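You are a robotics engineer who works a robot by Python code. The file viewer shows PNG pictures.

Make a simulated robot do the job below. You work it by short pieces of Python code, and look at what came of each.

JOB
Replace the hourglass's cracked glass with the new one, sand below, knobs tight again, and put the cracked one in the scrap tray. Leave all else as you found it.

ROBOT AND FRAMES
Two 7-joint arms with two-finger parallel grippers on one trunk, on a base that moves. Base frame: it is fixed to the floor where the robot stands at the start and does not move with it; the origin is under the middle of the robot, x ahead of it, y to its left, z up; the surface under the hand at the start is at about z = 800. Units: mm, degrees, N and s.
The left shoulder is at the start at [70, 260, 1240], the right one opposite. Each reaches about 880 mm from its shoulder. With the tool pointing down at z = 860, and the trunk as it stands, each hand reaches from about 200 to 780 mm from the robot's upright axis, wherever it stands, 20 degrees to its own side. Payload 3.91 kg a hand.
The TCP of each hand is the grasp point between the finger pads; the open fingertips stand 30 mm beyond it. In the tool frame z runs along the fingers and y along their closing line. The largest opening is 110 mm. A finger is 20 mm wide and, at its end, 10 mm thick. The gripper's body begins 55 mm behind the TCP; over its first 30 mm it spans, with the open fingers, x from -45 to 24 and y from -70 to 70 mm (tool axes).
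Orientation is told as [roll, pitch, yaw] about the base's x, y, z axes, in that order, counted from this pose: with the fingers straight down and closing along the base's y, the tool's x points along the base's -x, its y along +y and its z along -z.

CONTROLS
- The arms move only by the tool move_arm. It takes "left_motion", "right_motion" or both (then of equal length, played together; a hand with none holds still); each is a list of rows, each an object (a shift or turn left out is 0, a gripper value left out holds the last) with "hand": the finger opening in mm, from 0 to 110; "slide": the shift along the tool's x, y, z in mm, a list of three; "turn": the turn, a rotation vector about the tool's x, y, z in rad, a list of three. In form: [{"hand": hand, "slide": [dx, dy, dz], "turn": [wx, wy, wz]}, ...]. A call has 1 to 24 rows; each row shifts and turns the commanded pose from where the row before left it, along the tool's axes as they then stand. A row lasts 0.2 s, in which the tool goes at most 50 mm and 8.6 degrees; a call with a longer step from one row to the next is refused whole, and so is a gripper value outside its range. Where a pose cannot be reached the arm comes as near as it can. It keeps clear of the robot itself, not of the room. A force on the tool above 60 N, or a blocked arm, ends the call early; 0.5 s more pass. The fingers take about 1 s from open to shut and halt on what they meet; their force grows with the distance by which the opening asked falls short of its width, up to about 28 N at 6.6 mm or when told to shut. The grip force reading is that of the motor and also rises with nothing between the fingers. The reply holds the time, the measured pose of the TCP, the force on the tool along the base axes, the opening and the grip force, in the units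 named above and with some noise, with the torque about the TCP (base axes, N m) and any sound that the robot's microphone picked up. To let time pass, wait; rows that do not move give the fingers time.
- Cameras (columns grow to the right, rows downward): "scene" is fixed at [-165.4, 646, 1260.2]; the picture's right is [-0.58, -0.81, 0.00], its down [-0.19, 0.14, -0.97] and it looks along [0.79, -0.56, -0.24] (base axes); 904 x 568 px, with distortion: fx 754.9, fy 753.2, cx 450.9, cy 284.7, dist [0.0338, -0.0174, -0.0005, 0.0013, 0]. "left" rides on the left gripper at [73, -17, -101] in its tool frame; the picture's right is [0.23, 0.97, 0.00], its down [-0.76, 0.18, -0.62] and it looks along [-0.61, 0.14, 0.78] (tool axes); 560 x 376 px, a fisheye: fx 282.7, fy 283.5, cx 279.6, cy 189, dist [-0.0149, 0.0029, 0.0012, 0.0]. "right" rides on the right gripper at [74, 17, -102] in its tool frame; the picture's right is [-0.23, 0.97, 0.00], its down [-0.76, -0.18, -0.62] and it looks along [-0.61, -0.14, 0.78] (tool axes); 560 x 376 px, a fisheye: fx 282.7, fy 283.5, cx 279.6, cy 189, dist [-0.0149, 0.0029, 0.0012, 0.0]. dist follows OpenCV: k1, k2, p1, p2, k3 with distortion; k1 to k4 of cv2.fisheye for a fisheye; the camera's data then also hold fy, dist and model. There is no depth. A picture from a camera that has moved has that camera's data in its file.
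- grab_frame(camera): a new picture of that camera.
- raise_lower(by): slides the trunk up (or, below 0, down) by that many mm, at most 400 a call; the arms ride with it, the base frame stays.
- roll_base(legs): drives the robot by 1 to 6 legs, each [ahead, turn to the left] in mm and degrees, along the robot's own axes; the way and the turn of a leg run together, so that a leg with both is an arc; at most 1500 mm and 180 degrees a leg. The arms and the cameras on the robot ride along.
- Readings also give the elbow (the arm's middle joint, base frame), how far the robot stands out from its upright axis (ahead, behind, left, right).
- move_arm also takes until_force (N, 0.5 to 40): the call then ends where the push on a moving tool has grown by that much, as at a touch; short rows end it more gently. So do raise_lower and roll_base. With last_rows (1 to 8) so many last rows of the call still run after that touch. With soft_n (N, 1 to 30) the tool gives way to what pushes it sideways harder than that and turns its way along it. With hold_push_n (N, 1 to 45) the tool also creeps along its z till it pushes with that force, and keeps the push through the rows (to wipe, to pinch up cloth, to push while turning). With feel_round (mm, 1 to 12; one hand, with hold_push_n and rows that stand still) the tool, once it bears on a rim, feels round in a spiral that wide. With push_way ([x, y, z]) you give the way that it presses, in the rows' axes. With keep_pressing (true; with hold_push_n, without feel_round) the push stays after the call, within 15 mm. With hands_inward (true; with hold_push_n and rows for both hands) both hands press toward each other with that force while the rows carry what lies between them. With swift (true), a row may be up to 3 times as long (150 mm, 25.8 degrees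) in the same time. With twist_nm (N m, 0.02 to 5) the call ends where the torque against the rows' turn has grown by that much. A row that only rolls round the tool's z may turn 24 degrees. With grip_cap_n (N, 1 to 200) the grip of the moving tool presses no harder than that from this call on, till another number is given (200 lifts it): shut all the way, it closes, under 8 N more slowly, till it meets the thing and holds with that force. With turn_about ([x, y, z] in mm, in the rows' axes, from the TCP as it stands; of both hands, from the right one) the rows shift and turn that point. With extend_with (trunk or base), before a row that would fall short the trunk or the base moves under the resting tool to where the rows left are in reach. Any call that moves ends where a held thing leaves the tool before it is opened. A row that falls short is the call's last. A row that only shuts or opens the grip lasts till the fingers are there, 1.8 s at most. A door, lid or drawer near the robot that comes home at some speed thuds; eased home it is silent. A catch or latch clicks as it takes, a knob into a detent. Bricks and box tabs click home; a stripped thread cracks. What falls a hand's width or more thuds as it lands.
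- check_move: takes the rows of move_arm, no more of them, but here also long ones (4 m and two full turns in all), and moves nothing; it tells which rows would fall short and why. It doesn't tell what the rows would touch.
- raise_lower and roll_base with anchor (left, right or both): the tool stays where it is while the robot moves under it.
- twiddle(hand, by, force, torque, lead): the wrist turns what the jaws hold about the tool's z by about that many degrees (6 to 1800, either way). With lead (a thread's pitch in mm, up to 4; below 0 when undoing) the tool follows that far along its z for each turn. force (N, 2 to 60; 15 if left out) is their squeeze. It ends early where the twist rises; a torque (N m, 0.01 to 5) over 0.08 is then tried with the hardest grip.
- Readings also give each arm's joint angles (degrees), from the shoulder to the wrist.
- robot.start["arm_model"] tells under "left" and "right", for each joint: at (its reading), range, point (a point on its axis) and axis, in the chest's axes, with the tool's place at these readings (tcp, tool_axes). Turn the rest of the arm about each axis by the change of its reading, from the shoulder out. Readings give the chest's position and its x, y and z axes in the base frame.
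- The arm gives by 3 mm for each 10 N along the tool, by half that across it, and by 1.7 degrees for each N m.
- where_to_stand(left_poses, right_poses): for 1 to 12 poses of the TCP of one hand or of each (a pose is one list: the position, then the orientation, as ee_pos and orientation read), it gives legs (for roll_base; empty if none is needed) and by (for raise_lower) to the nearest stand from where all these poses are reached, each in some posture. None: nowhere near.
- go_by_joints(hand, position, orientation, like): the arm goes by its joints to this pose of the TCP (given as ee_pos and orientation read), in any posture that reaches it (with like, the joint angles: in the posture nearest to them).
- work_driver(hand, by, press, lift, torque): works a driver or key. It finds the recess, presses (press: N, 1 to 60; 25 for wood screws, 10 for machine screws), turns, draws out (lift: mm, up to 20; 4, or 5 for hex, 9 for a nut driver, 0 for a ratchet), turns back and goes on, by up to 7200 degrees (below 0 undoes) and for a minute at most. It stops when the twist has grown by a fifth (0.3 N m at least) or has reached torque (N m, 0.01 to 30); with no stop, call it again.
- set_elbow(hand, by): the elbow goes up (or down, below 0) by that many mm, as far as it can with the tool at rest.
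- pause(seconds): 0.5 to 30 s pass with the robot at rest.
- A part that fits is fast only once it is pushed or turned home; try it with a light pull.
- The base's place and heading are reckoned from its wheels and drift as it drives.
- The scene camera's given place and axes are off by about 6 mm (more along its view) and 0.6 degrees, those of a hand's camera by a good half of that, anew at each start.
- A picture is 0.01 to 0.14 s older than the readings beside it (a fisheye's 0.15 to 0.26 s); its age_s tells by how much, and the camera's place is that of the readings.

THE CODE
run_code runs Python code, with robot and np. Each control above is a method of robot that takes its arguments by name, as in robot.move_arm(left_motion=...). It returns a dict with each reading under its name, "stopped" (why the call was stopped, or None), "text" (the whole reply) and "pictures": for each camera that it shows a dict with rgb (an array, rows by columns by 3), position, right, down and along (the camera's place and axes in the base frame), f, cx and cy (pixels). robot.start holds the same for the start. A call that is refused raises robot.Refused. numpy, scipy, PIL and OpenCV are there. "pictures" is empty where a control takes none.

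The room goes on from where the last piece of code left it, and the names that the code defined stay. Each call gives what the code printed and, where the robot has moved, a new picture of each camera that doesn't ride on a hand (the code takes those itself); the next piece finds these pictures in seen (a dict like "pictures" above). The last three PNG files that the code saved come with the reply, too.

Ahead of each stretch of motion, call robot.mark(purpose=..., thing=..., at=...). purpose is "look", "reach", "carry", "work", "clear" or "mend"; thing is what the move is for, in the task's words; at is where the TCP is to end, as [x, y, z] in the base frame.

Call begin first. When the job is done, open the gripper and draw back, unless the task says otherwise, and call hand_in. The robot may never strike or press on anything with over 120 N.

Request:
begin()

```text
The code runs in /workdir/runs/start0.
time: 0.0
left_ee_pos: [447.4, 455.8, 1184.2]
left_orientation: [0.1, 0.0, 0.0]
left_ft_force: [-0.5, -0.9, -0.6]
left_wrist_torque: [-0.01, 0.02, 0.01]
left_width: 109.7
left_gripper_force: 0.0
left_joint angles: [-22.5, 136.6, 21.9, 107.4, -66.8, 37.2, 133.9]
left_elbow: [205.8, 510.4, 1489.6]
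right_ee_pos: [456.1, -1.9, 1160.6]
right_orientation: [0.1, 0.0, 0.0]
right_ft_force: [0.3, 0.1, 0.2]
right_wrist_torque: [-0.01, 0.02, 0.03]
right_width: 110.1
right_gripper_force: 0.1
right_joint angles: [124.5, 1.3, -101.1, 97.8, -74.7, 32.7, -172.5]
right_elbow: [384.7, -237.8, 1453.2]
trunk travel left (down, up): [-750.0, 190.0]
robot x, y, heading: [1.5, 0.5, -0.0]
stands out: [503.0, 284.0, 595.0, 323.0]
chest position: [0.1, 1.6, 1238.9]
chest axes: [[1.0, 0.0, -0.0002], [0.0, 1.0, -0.0002], [0.0002, 0.0002, 1.0]]
at 0 s; pictures: scene
```

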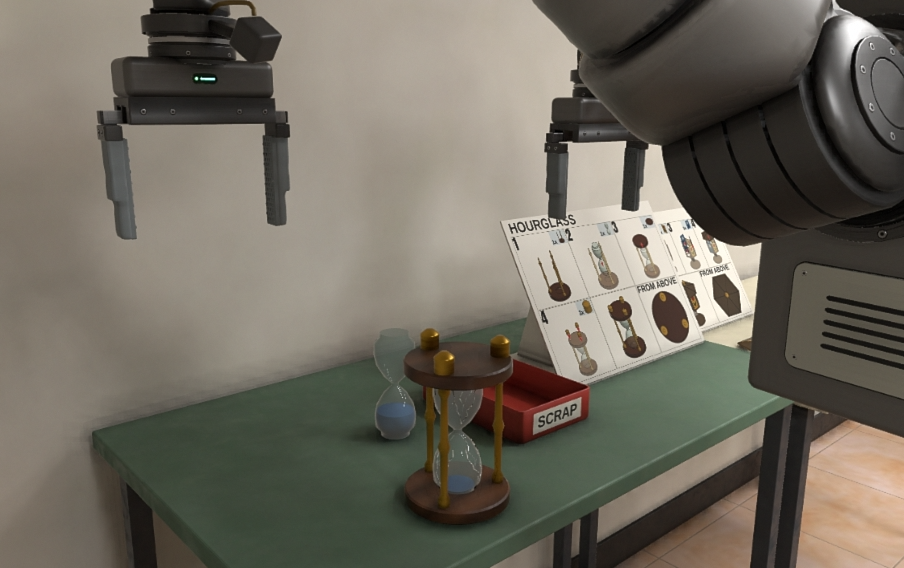

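```python
from PIL import Image
import cv2, json
print(robot.start.keys())
print(json.dumps(robot.start['arm_model'], default=str)[:3000])
P={}
for c in ['scene','left','right']:
    r=robot.grab_frame(camera=c)
    p=r['pictures'][c]
    P[c]=p
    print(c,{k:v for k,v in p.items() if k!='rgb'})
    im=Image.fromarray(p['rgb'])
    im.resize((im.width*2,im.height*2),Image.LANCZOS).save(f'{c}0.png')
```

```text
dict_keys(['stopped', 'text', 'time', 'left_ee_pos', 'left_orientation', 'left_ft_force', 'left_wrist_torque', 'left_width', 'left_gripper_force', 'left_joint angles', 'left_elbow', 'right_ee_pos', 'right_orientation', 'right_ft_force', 'right_wrist_torque', 'right_width', 'right_gripper_force', 'right_joint angles', 'right_elbow', 'trunk travel left (down, up)', 'robot x, y, heading', 'stands out', 'chest position', 'chest axes', 'pictures', 'arm_model'])
{"left": {"at": [-22.5, 136.58, 21.94, 107.45, -66.81, 37.22, 133.86], "range": [[-66.0, 170.0], [-23.0, 147.0], [-147.0, 147.0], [2.0, 144.0], [-84.0, 84.0], [-115.0, 115.0], [-172.0, 172.0]], "point": [[69.8, 187.5, 0.1], [69.8, 259.9, 0.1], [101.4, 337.9, 76.3], [204.6, 511.5, 250.5], [413.8, 421.4, 196.5], [446.3, 455.3, 134.8], [446.3, 455.3, 79.8]], "axis": [[0.0, -1.0, -0.0002], [0.9239, 0.0001, -0.3826], [-0.2779, -0.6871, -0.6713], [0.1013, 0.6739, -0.7318], [-0.5515, -0.5742, -0.6051], [-0.7212, 0.6927, 0.0], [-0.0002, -0.0002, 1.0]], "slides": [false, false, false, false, false, false, false], "tcp": [446.4, 455.3, -55.2], "tool_axes": [[-1.0, -0.0002, -0.0002], [-0.0002, 1.0, 0.0002], [0.0002, 0.0002, -1.0]]}, "right": {"at": [124.46, 1.31, -101.1, 97.8, -74.71, 32.72, -172.46], "range": [[-66.0, 170.0], [-23.0, 147.0], [-147.0, 147.0], [2.0, 144.0], [-84.0, 84.0], [-115.0, 115.0], [-172.0, 172.0]],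 "point": [[69.8, -188.0, 0.0], [69.8, -260.4, 0.0], [163.4, -263.0, 64.3], [385.6, -238.7, 209.6], [414.8, -8.9, 175.0], [456.4, -3.4, 109.8], [456.4, -3.4, 54.8]], "axis": [[0.0, -1.0, -0.0002], [0.566, 0.0002, -0.8244], [0.8242, -0.023, 0.5658], [-0.5518, 0.1923, 0.8115], [0.8339, 0.1104, 0.5408], [-0.1316, 0.9913, 0.0005], [0.0003, 0.0006, -1.0]], "slides": [false, false, false, false, false, false, false], "tcp": [456.5, -3.3, -80.2], "tool_axes": [[-1.0, -0.0003, -0.0003], [-0.0003, 1.0, 0.0006], [0.0003, 0.0006, -1.0]]}}
scene {'position': array([-165.4,  646. , 1260.2]), 'right': array([-0.5795, -0.815 ,  0.    ]), 'down': array([-0.193 ,  0.1372, -0.9716]), 'along': array([ 0.7918, -0.563 , -0.2368]), 'f': 754.9, 'cx': 450.9, 'cy': 284.7, 'fy': 753.2, 'dist': array([ 0.0338, -0.0174, -0.0005,  0.0013,  0.    ]), 'model': 'radial', 'age_s': 0.11}
left {'position': array([ 373.3,  438.5, 1285.5]), 'right': array([-2.281e-01,  9.736e-01, -1.000e-04]), 'down': array([0.7609, 0.1784, 0.6239]), 'along': array([ 0.6075,  0.1422, -0.7815]), 'f': 282.7, 'cx': 279.6, 'cy': 189.0, 'fy': 283.5, 'dist': array([-0.0149,  0.0029,  0.0012,  0.    ]), 'model': 'fisheye', 'age_s': 0.21}
right {'position': array([ 382.7,   13.8, 1261.3]), 'right': array([0.2267, 0.9739, 0.0011]), 'down': array([ 0.7619, -0.1781,  0.6227]), 'along': array([ 0.6067, -0.1404, -0.7824]), 'f': 282.7, 'cx': 279.6, 'cy': 189.0, 'fy': 283.5, 'dist': array([-0.0149,  0.0029,  0.0012,  0.    ]), 'model': 'fisheye', 'age_s': 0.178}
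at 0 s; pictures: scene0.png, left0.png, right0.png
```

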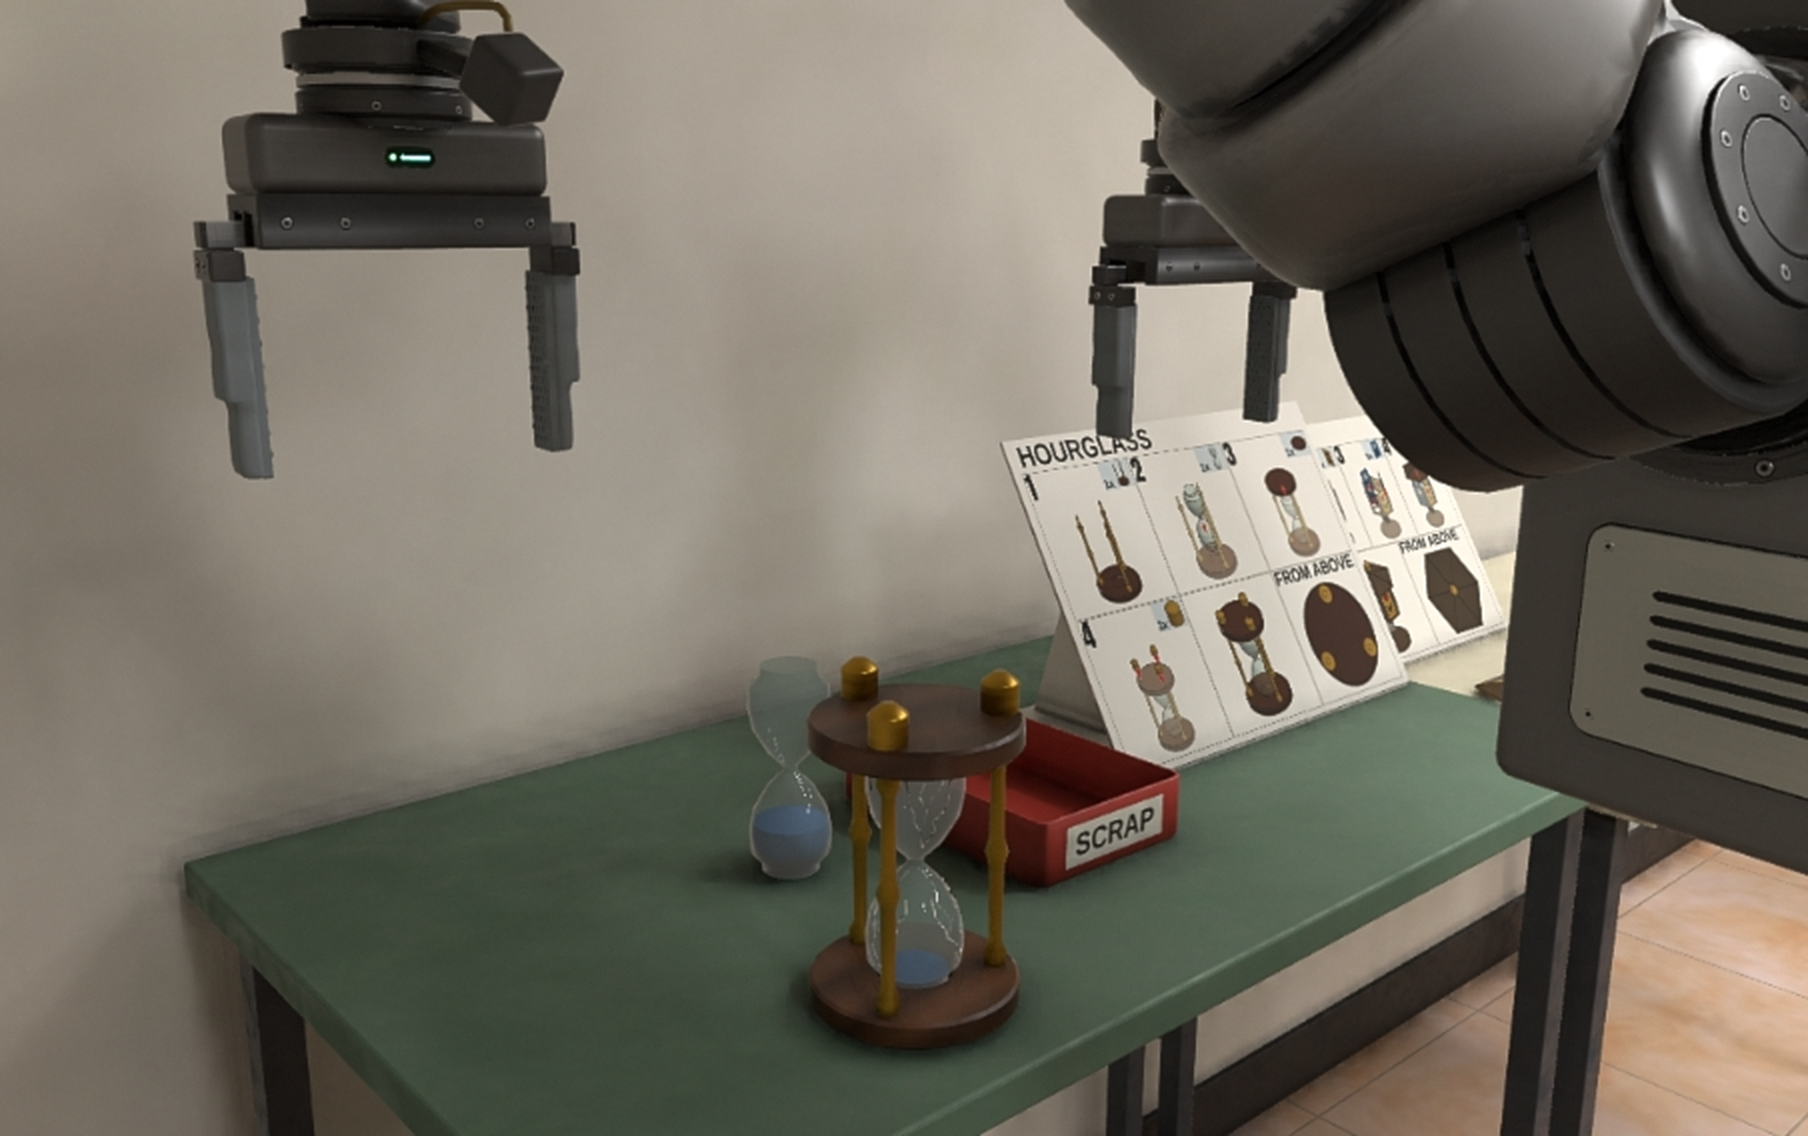

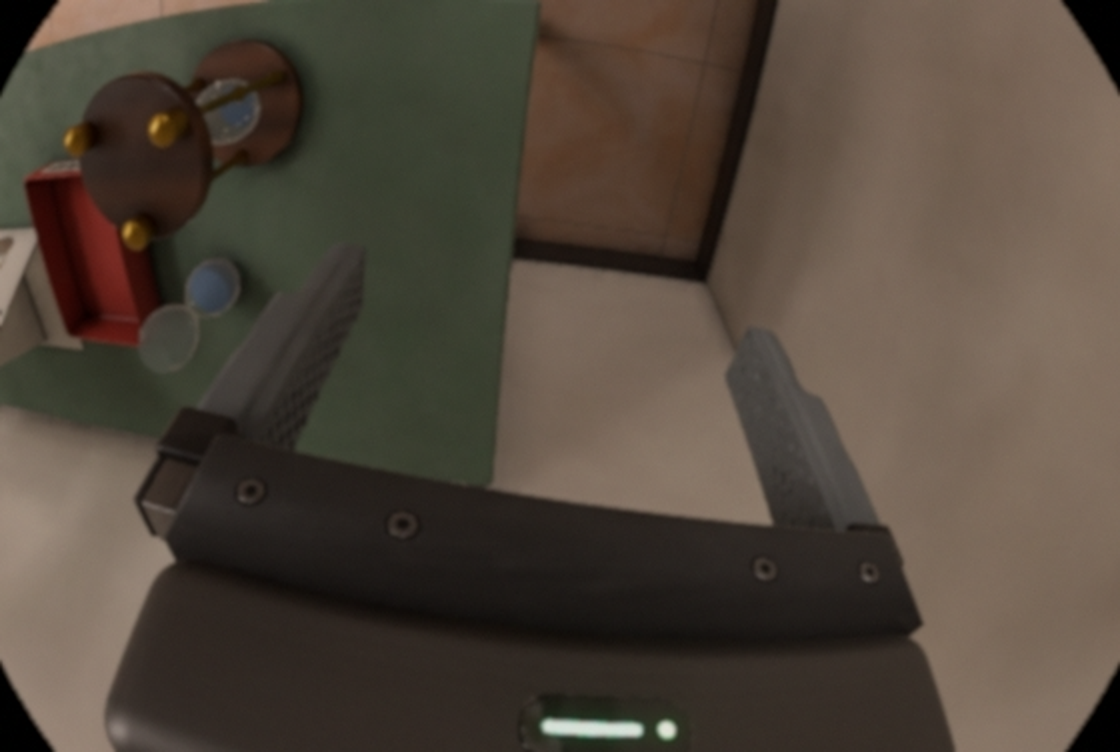

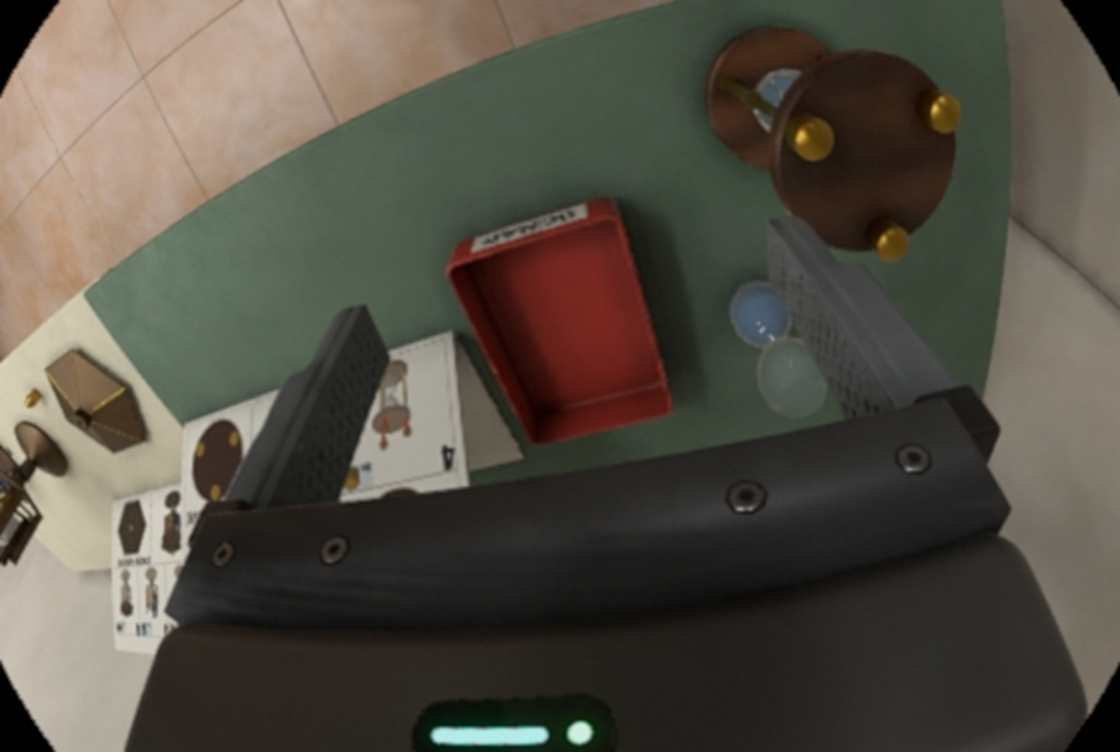

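```python
def stack(c,n=8):
    a=[]
    for i in range(n):
        p=robot.grab_frame(camera=c)['pictures'][c]
        a.append(p['rgb'].astype(float))
    p=dict(p); p['rgb']=np.mean(a,0).round().astype(np.uint8)
    return p
def crop(p,box,s,name,gamma=1.0):
    a=p['rgb']
    if gamma!=1.0: a=(255*(a/255.)**gamma).astype(np.uint8)
    im=Image.fromarray(a).crop(box)
    im=im.resize((int(im.width*s),int(im.height*s)),Image.BICUBIC); im.save(name)
for c in P: P[c]=stack(c)
crop(P['scene'],(490,190,720,400),6,'a.png')
crop(P['scene'],(360,315,530,535),6,'b.png',0.75)
print(robot.grab_frame(camera='scene')['text'])
```

```text
taken
at 0 s; pictures: a.png, b.png
```

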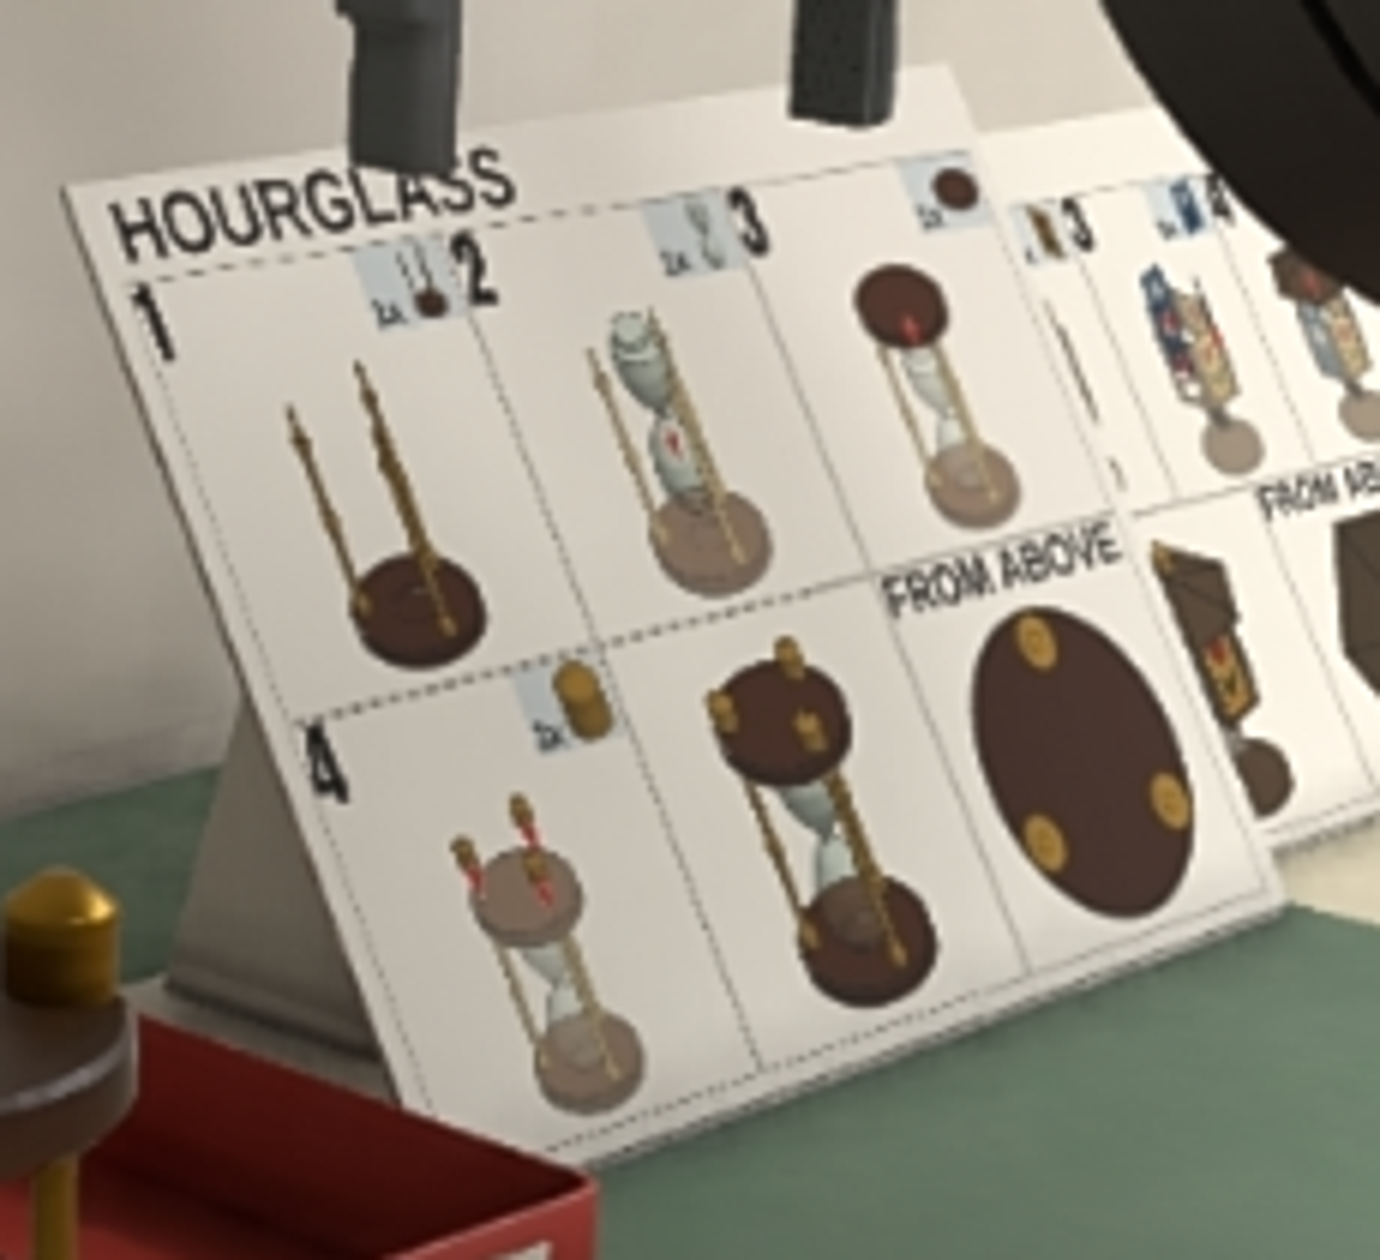

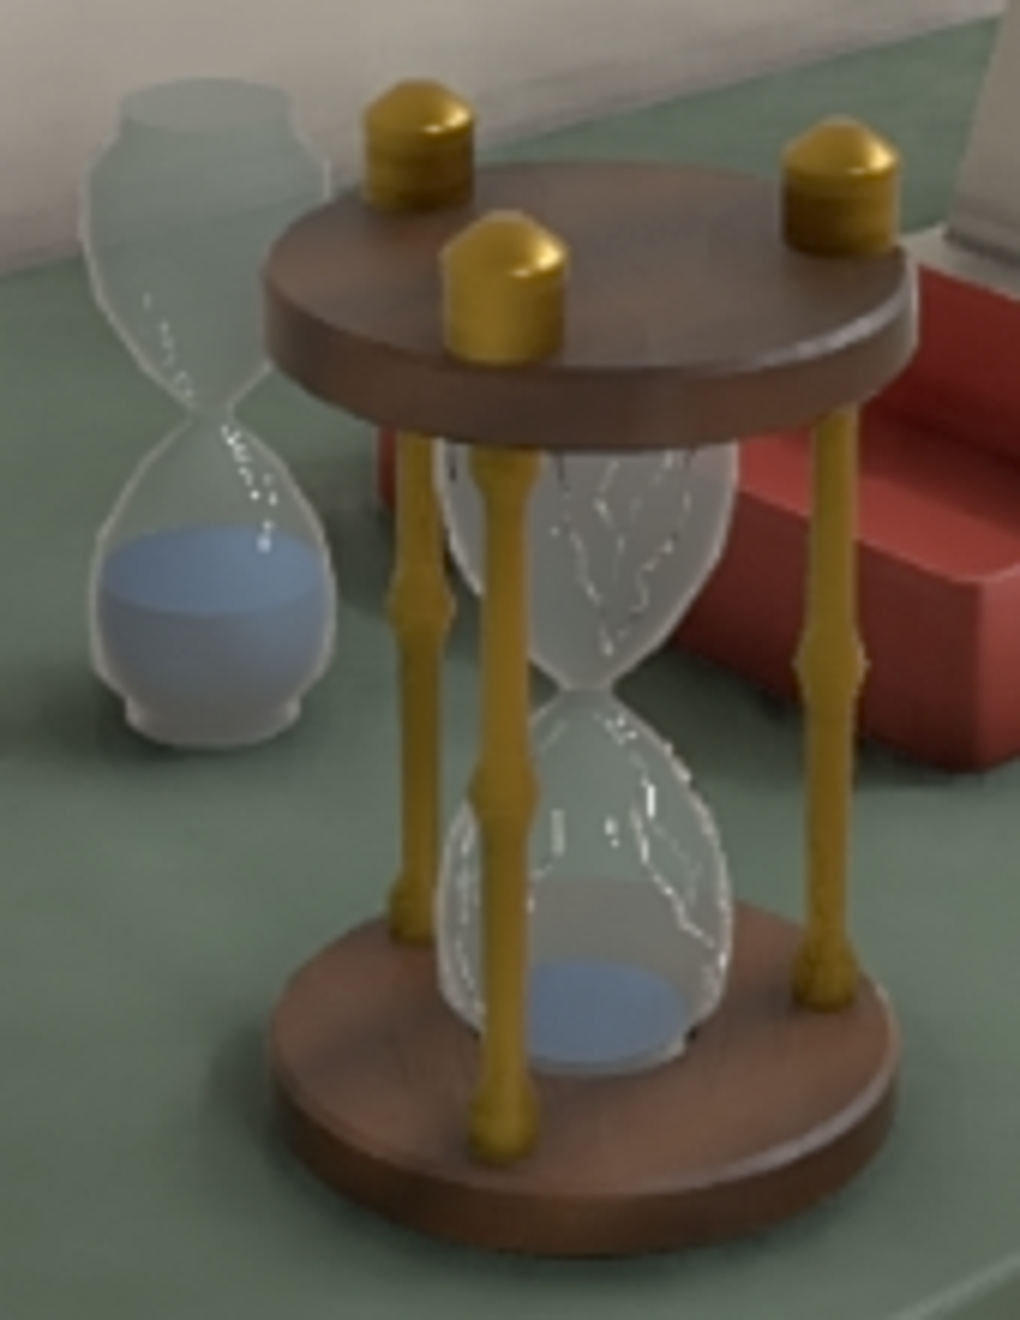

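```python
def proj(p,X):
    X=np.atleast_2d(np.array(X,float))-p['position']
    x=X@p['right'];y=X@p['down'];z=X@p['along']
    d=p['dist']
    if p['model']=='fisheye':
        r=np.hypot(x,y);th=np.arctan2(r,z)
        td=th*(1+d[0]*th**2+d[1]*th**4+d[2]*th**6+d[3]*th**8)
        u=td*x/np.maximum(r,1e-9);v=td*y/np.maximum(r,1e-9)
    else:
        a=x/z;b=y/z;r2=a*a+b*b;k=1+d[0]*r2+d[1]*r2**2+d[4]*r2**3
        u=a*k+2*d[2]*a*b+d[3]*(r2+2*a*a);v=b*k+d[2]*(r2+2*b*b)+2*d[3]*a*b
    return np.stack([p['cx']+p['f']*u,p['cy']+p['fy']*v],1)
def ray(p,uv):
    u=(uv[0]-p['cx'])/p['f'];v=(uv[1]-p['cy'])/p['fy'];d=p['dist']
    if p['model']=='fisheye':
        td=np.hypot(u,v);th=td
        for i in range(20): th=td/(1+d[0]*th**2+d[1]*th**4+d[2]*th**6+d[3]*th**8)
        c=np.array([np.sin(th)*u/max(td,1e-9),np.sin(th)*v/max(td,1e-9),np.cos(th)])
    else:
        a,b=u,v
        for i in range(20):
            r2=a*a+b*b;k=1+d[0]*r2+d[1]*r2**2+d[4]*r2**3
            a,b=(u-2*d[2]*a*b-d[3]*(r2+2*a*a))/k,(v-d[2]*(r2+2*b*b)-2*d[3]*a*b)/k
        c=np.array([a,b,1.]);c/=np.linalg.norm(c)
    w=c[0]*p['right']+c[1]*p['down']+c[2]*p['along']
    return w/np.linalg.norm(w)
def onz(p,uv,z):
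    d=ray(p,uv);return p['position']+d*(z-p['position'][2])/d[2]
def tri(obs):
    A=np.zeros((3,3));b=np.zeros(3)
    for p,uv in obs:
        d=ray(p,uv);M=np.eye(3)-np.outer(d,d);A+=M;b+=M@p['position']
    X=np.linalg.solve(A,b)
    return X,[np.round(proj(p,X)[0]-uv,1) for p,uv in obs]
def cpx(box,s,x,y): return (box[0]+(x+.5)/s-.5,box[1]+(y+.5)/s-.5)
crop(P['left'],(10,10,170,200),7,'a.png',0.7)
crop(P['right'],(340,0,500,220),6,'b.png',0.7)
np.set_printoptions(precision=1,suppress=True)
S=P['scene'];bs=(360,315)
for n,s,l,r in [('A',(503,255),(163,130),(944,112)),('B',(838,160),(77,141),(813,139)),('C',(418,120),(135,235),(891,242))]:
    print(n,tri([(S,cpx(bs,6,*s)),(P['left'],cpx((0,0),2,*l)),(P['right'],cpx((0,0),2,*r))]))
```

```text
A (array([464.5, 211.4, 991.8]), [array([-2.6,  1.9]), array([-2.1, -4.1]), array([0.8, 4. ])])
B (array([474.6, 127.1, 990.3]), [array([-2.8,  2.4]), array([-2.4, -3.1]), array([0.7, 3.6])])
C (array([541.9, 177.8, 991.1]), [array([-2.4,  1.6]), array([-1.8, -3.1]), array([0.6, 3.3])])
at 0 s; pictures: a.png, b.png
```

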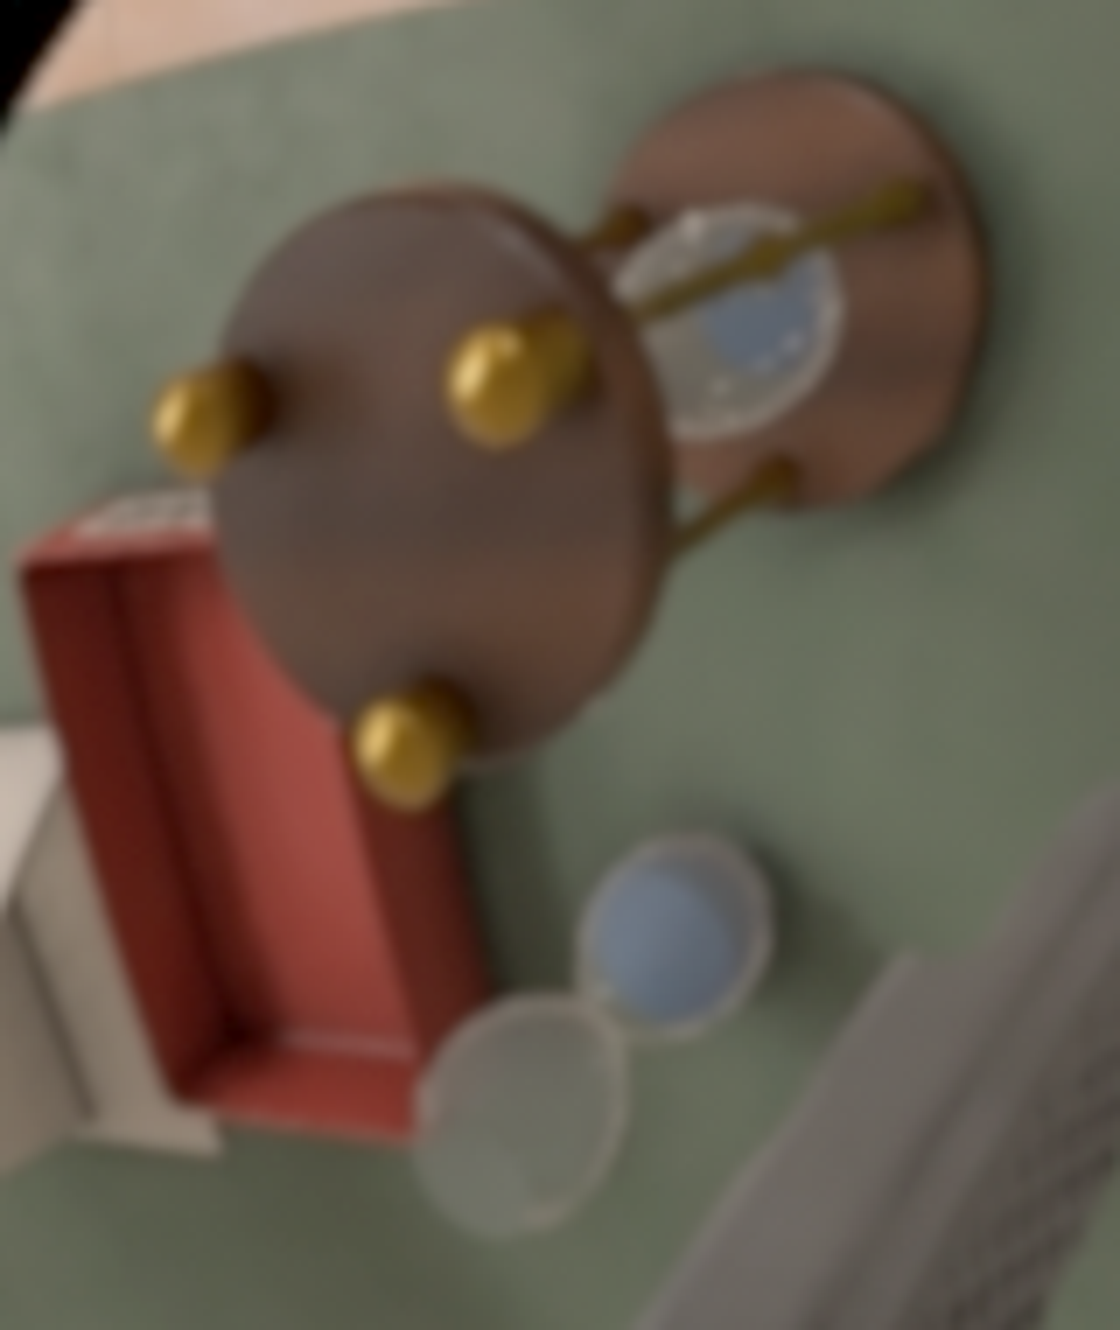

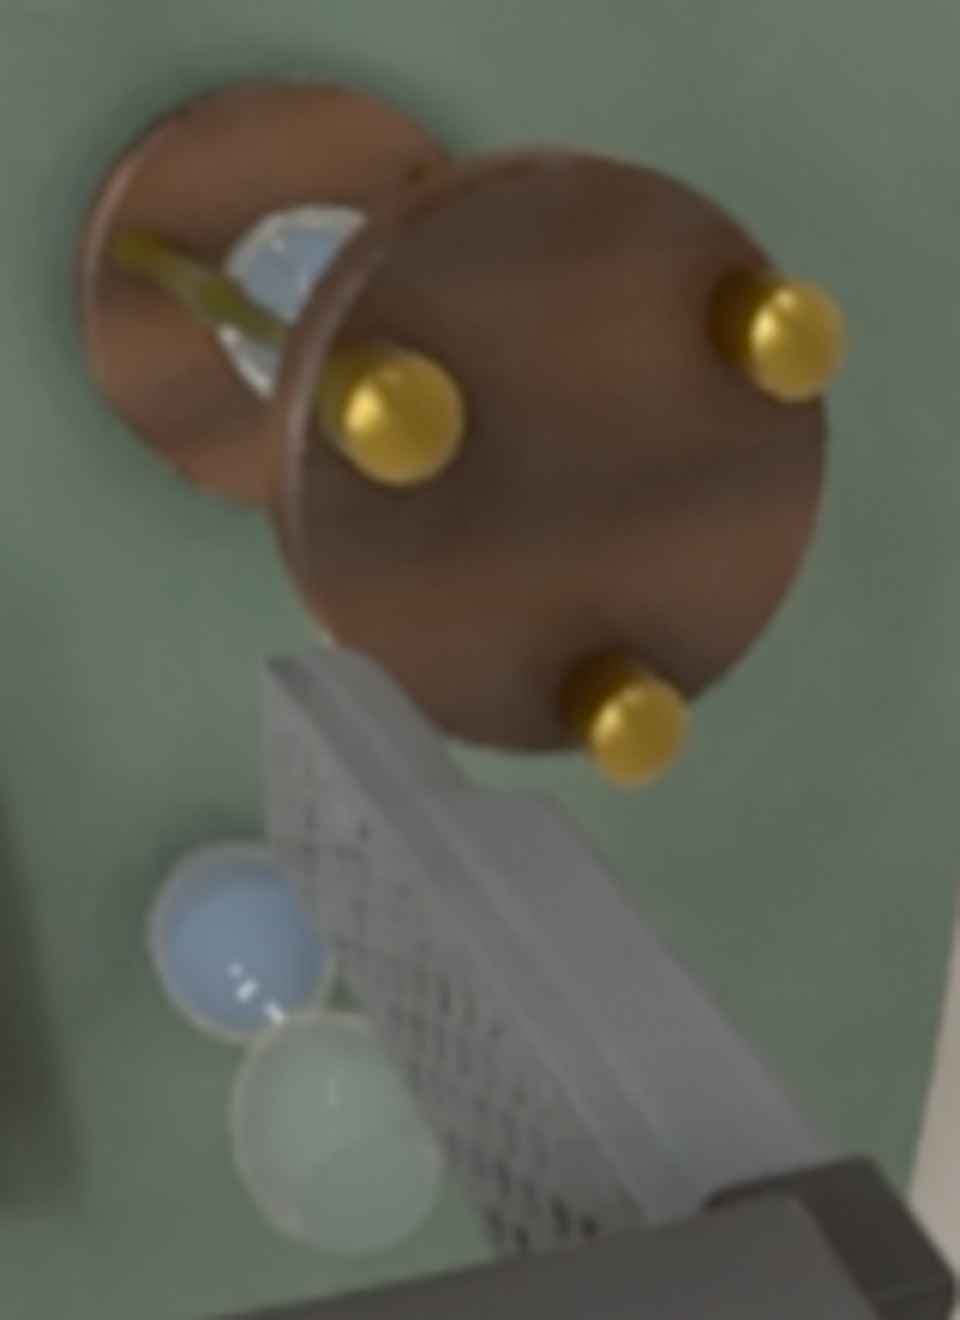

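```python
from scipy.spatial.transform import Rotation as Rot
from PIL import ImageDraw
R0=np.diag([-1.,1,-1])
def o2R(o): return Rot.from_euler('xyz',o,degrees=True).as_matrix()@R0
def R2o(R): return Rot.from_matrix(R@R0.T).as_euler('xyz',degrees=True)
def pose(r,h): return np.array(r[h+'_ee_pos'],float),o2R(r[h+'_orientation'])
for i in range(4):
    r=robot.grab_frame(camera='left'); print(r.keys(), r['pictures']['left']['position'], r['pictures']['left']['along']*1000)
def over(p,box,s,name,lines=(),pts=(),gamma=0.75,grid=True):
    a=(255*(p['rgb']/255.)**gamma).astype(np.uint8)
    im=Image.fromarray(a).crop(box);im=im.resize((int(im.width*s),int(im.height*s)),Image.BICUBIC)
    d=ImageDraw.Draw(im)
    f=lambda uv:[((u-box[0]+.5)*s-.5,(v-box[1]+.5)*s-.5) for u,v in uv]
    for L in lines: d.line(f(proj(p,L)),fill=(0,255,255),width=1)
    for X in pts:
        (x,y),=f(proj(p,X)); d.line([(x-4,y),(x+4,y)],fill=(255,0,255));d.line([(x,y-4),(x,y+4)],fill=(255,0,255))
    if name: im.save(name)
    return im
def fingers(T,w=110):
    t,R=T;L=[]
    for sg in(1,-1):
        y0=sg*w/2;y1=sg*(w/2+10)
        L.append([t+R@np.array(v) for v in[(10,y0,30),(-10,y0,30),(-10,y1,30),(10,y1,30),(10,y0,30)]])
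        for x in(10,-10):
            L.append([t+R@np.array([x,y0,z]) for z in np.linspace(30,-40,8)])
            L.append([t+R@np.array([x,y1,z]) for z in np.linspace(30,5,4)])
    return L
TL=pose(robot.start,'left');TR=pose(robot.start,'right')
def hcat(ims,name):
    W=sum(i.width for i in ims);H=max(i.height for i in ims);o=Image.new('RGB',(W,H));x=0
    for i in ims:o.paste(i,(x,0));x+=i.width
    o.save(name)
L=fingers(TL)+fingers(TR)
hcat([over(S,b,8,None,L) for b in[(100,170,150,250),(250,160,300,240),(535,150,585,230),(610,145,660,225)]],'a.png')
hcat([over(P['left'],b,8,None,fingers(TL)) for b in[(110,110,200,210),(350,150,440,250)]],'b.png')
hcat([over(P['right'],b,8,None,fingers(TR)) for b in[(120,140,210,240),(370,95,460,195)]],'c.png')
```

```text
dict_keys(['stopped', 'text', 'taken', 'pictures']) [ 373.3  438.5 1285.5] [ 607.5  142.2 -781.5]
dict_keys(['stopped', 'text', 'taken', 'pictures']) [ 373.3  438.5 1285.5] [ 607.5  142.2 -781.5]
dict_keys(['stopped', 'text', 'taken', 'pictures']) [ 373.3  438.5 1285.5] [ 607.5  142.2 -781.5]
dict_keys(['stopped', 'text', 'taken', 'pictures']) [ 373.3  438.5 1285.5] [ 607.5  142.2 -781.5]
at 0 s; pictures: a.png, b.png, c.png
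```

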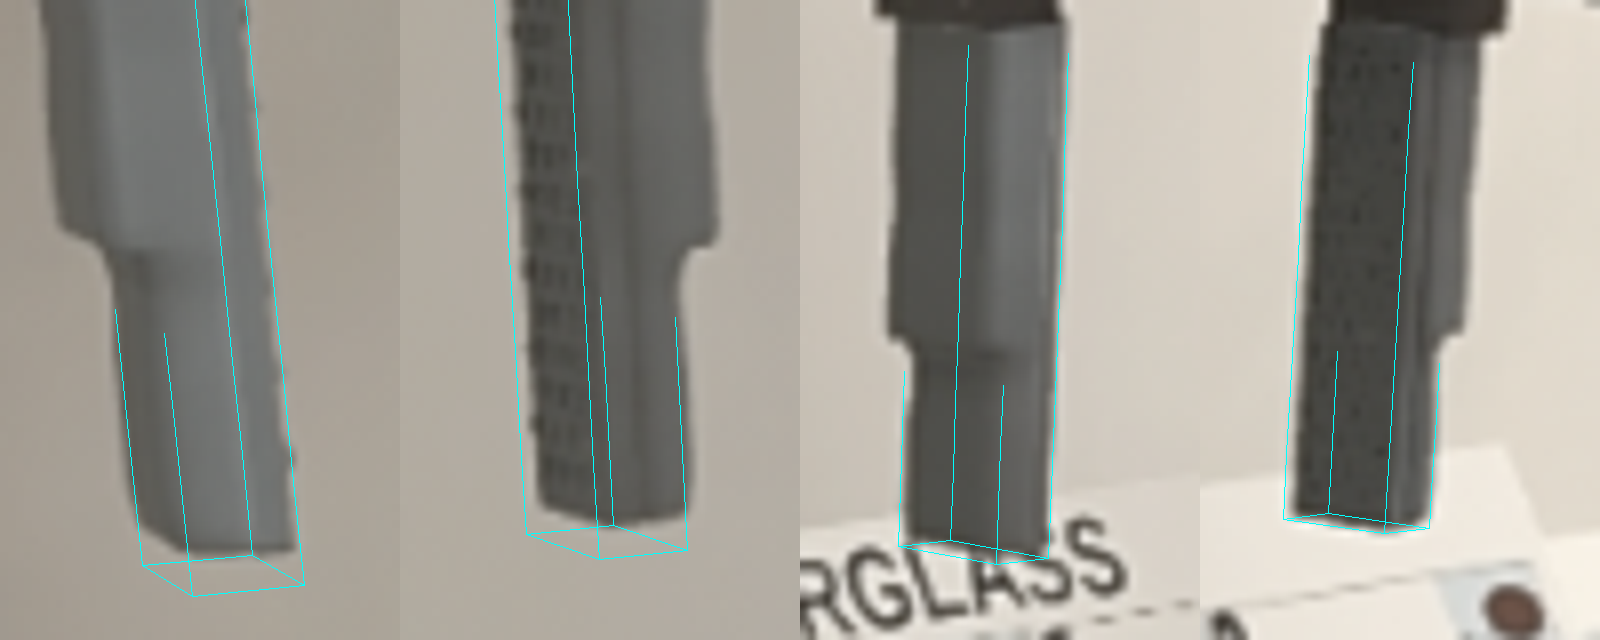

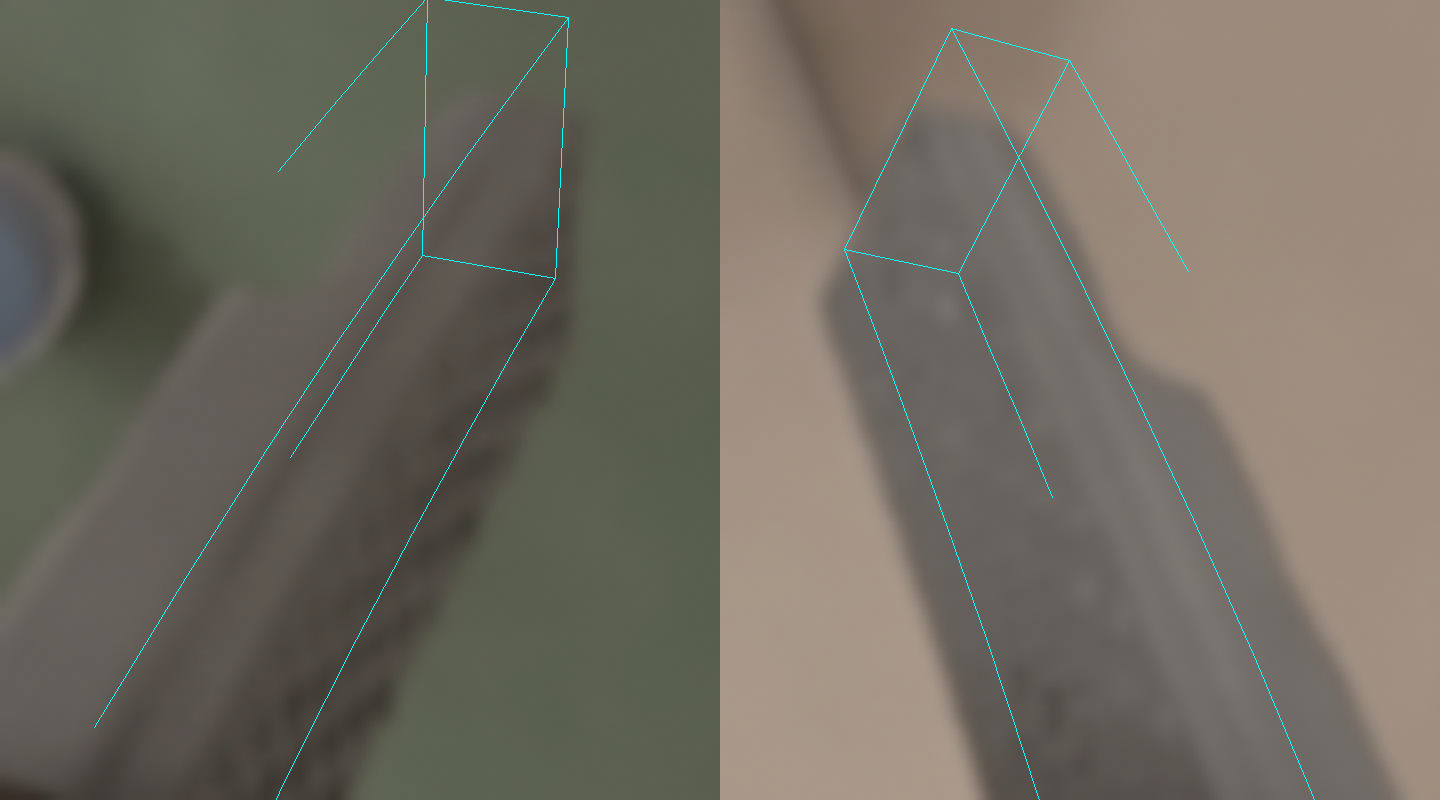

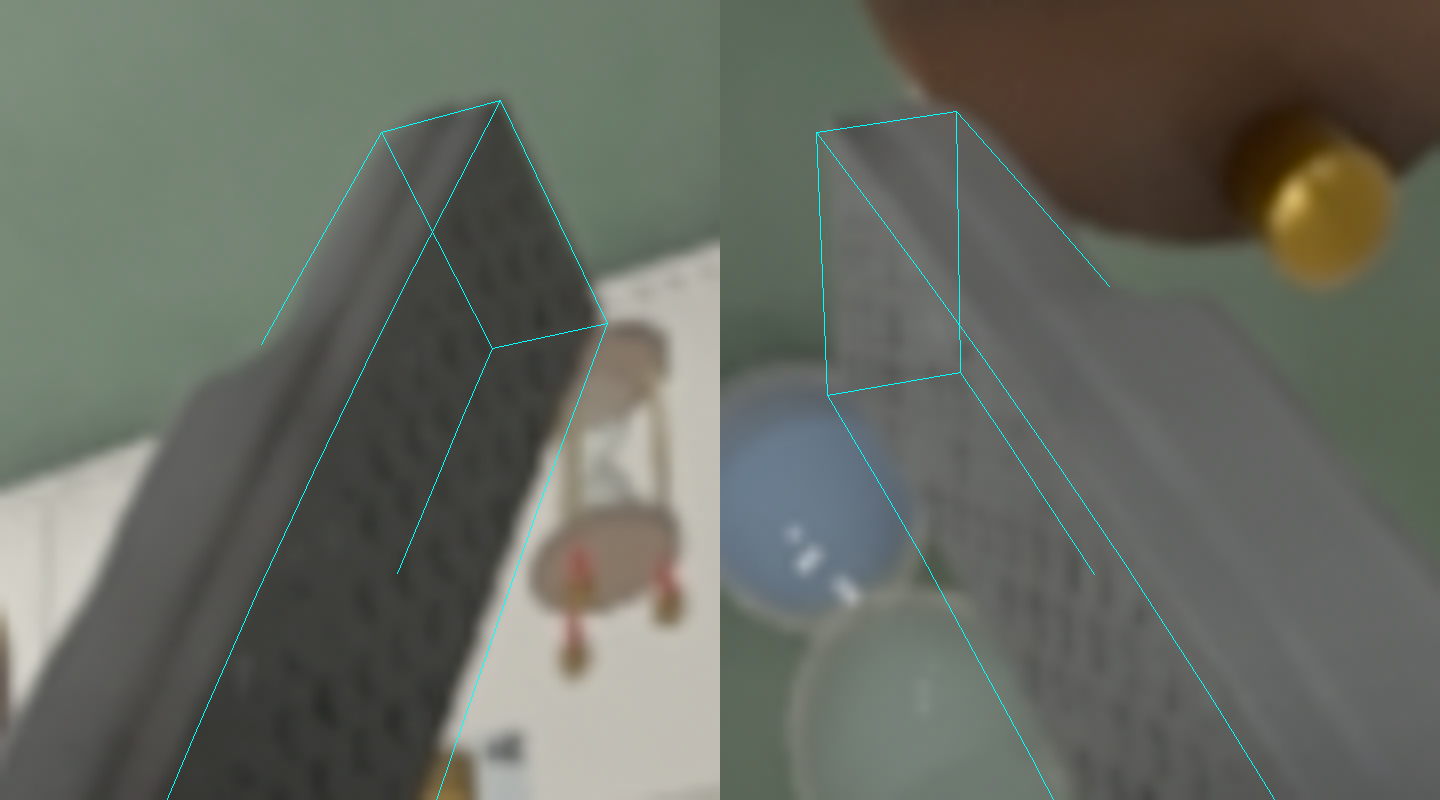

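```python
def tiles(p,cs,name,h=12,s=12,gamma=0.6,ncol=5):
    ims=[]
    for (u,v) in cs:
        box=(int(u)-h,int(v)-h,int(u)+h+1,int(v)+h+1)
        im=over(p,box,s,None,gamma=gamma);d=ImageDraw.Draw(im)
        x=(u-box[0]+.5)*s-.5;y=(v-box[1]+.5)*s-.5
        d.line([(x-6,y),(x+6,y)],fill=(0,255,255));d.line([(x,y-6),(x,y+6)],fill=(0,255,255))
        d.text((3,3),f'{u:.1f},{v:.1f}',fill=(255,255,0))
        ims.append(im)
    w=ims[0].width;nr=(len(ims)+ncol-1)//ncol
    o=Image.new('RGB',(w*ncol,w*nr))
    for i,im in enumerate(ims):o.paste(im,((i%ncol)*w,(i//ncol)*w))
    o.save(name)
OS=dict(s1=(143.3,111),s2=(172.5,111.2),s3=(239.3,111.3),s4=(265.2,111.2),
 t1=(524,411),t2=(588.7,386.5),tab1=(92.5,431.5),tab2=(704.5,341),pA=(443.3,504),pB=(497.2,479),pC=(429,468.5),mA=(443.6,446),mB=(498,426),mC=(429.8,416),card=(560.5,384))
OL=dict(s4=(125,245.3),s3=(200.7,261.8),s2=(382,283.8),s1=(434.5,285.8),t1=(0,0),t2=(13,91),t3=(34.5,166),tab1=(246,243),pA=(139,38),pB=(99.3,41.5),pC=(120.5,78.5),mA=(119,46.5),tab0=(269.5,1))
OR_=dict(s4=(111,276.7),s3=(166.8,274.5),s2=(373,248),s1=(456,229),t1=(308,108.5),t2=(223.5,134.5),t3=(266,220.5),t4=(335.5,206),tab2=(41.5,145.5),pB=(361.5,41),mB=(376,50),card=(226,165.5))
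OL.pop('t1')
tiles(S,OS.values(),'a.png');tiles(P['left'],OL.values(),'b.png');tiles(P['right'],OR_.values(),'c.png')
```

```text
at 0 s; pictures: a.png, b.png, c.png
```

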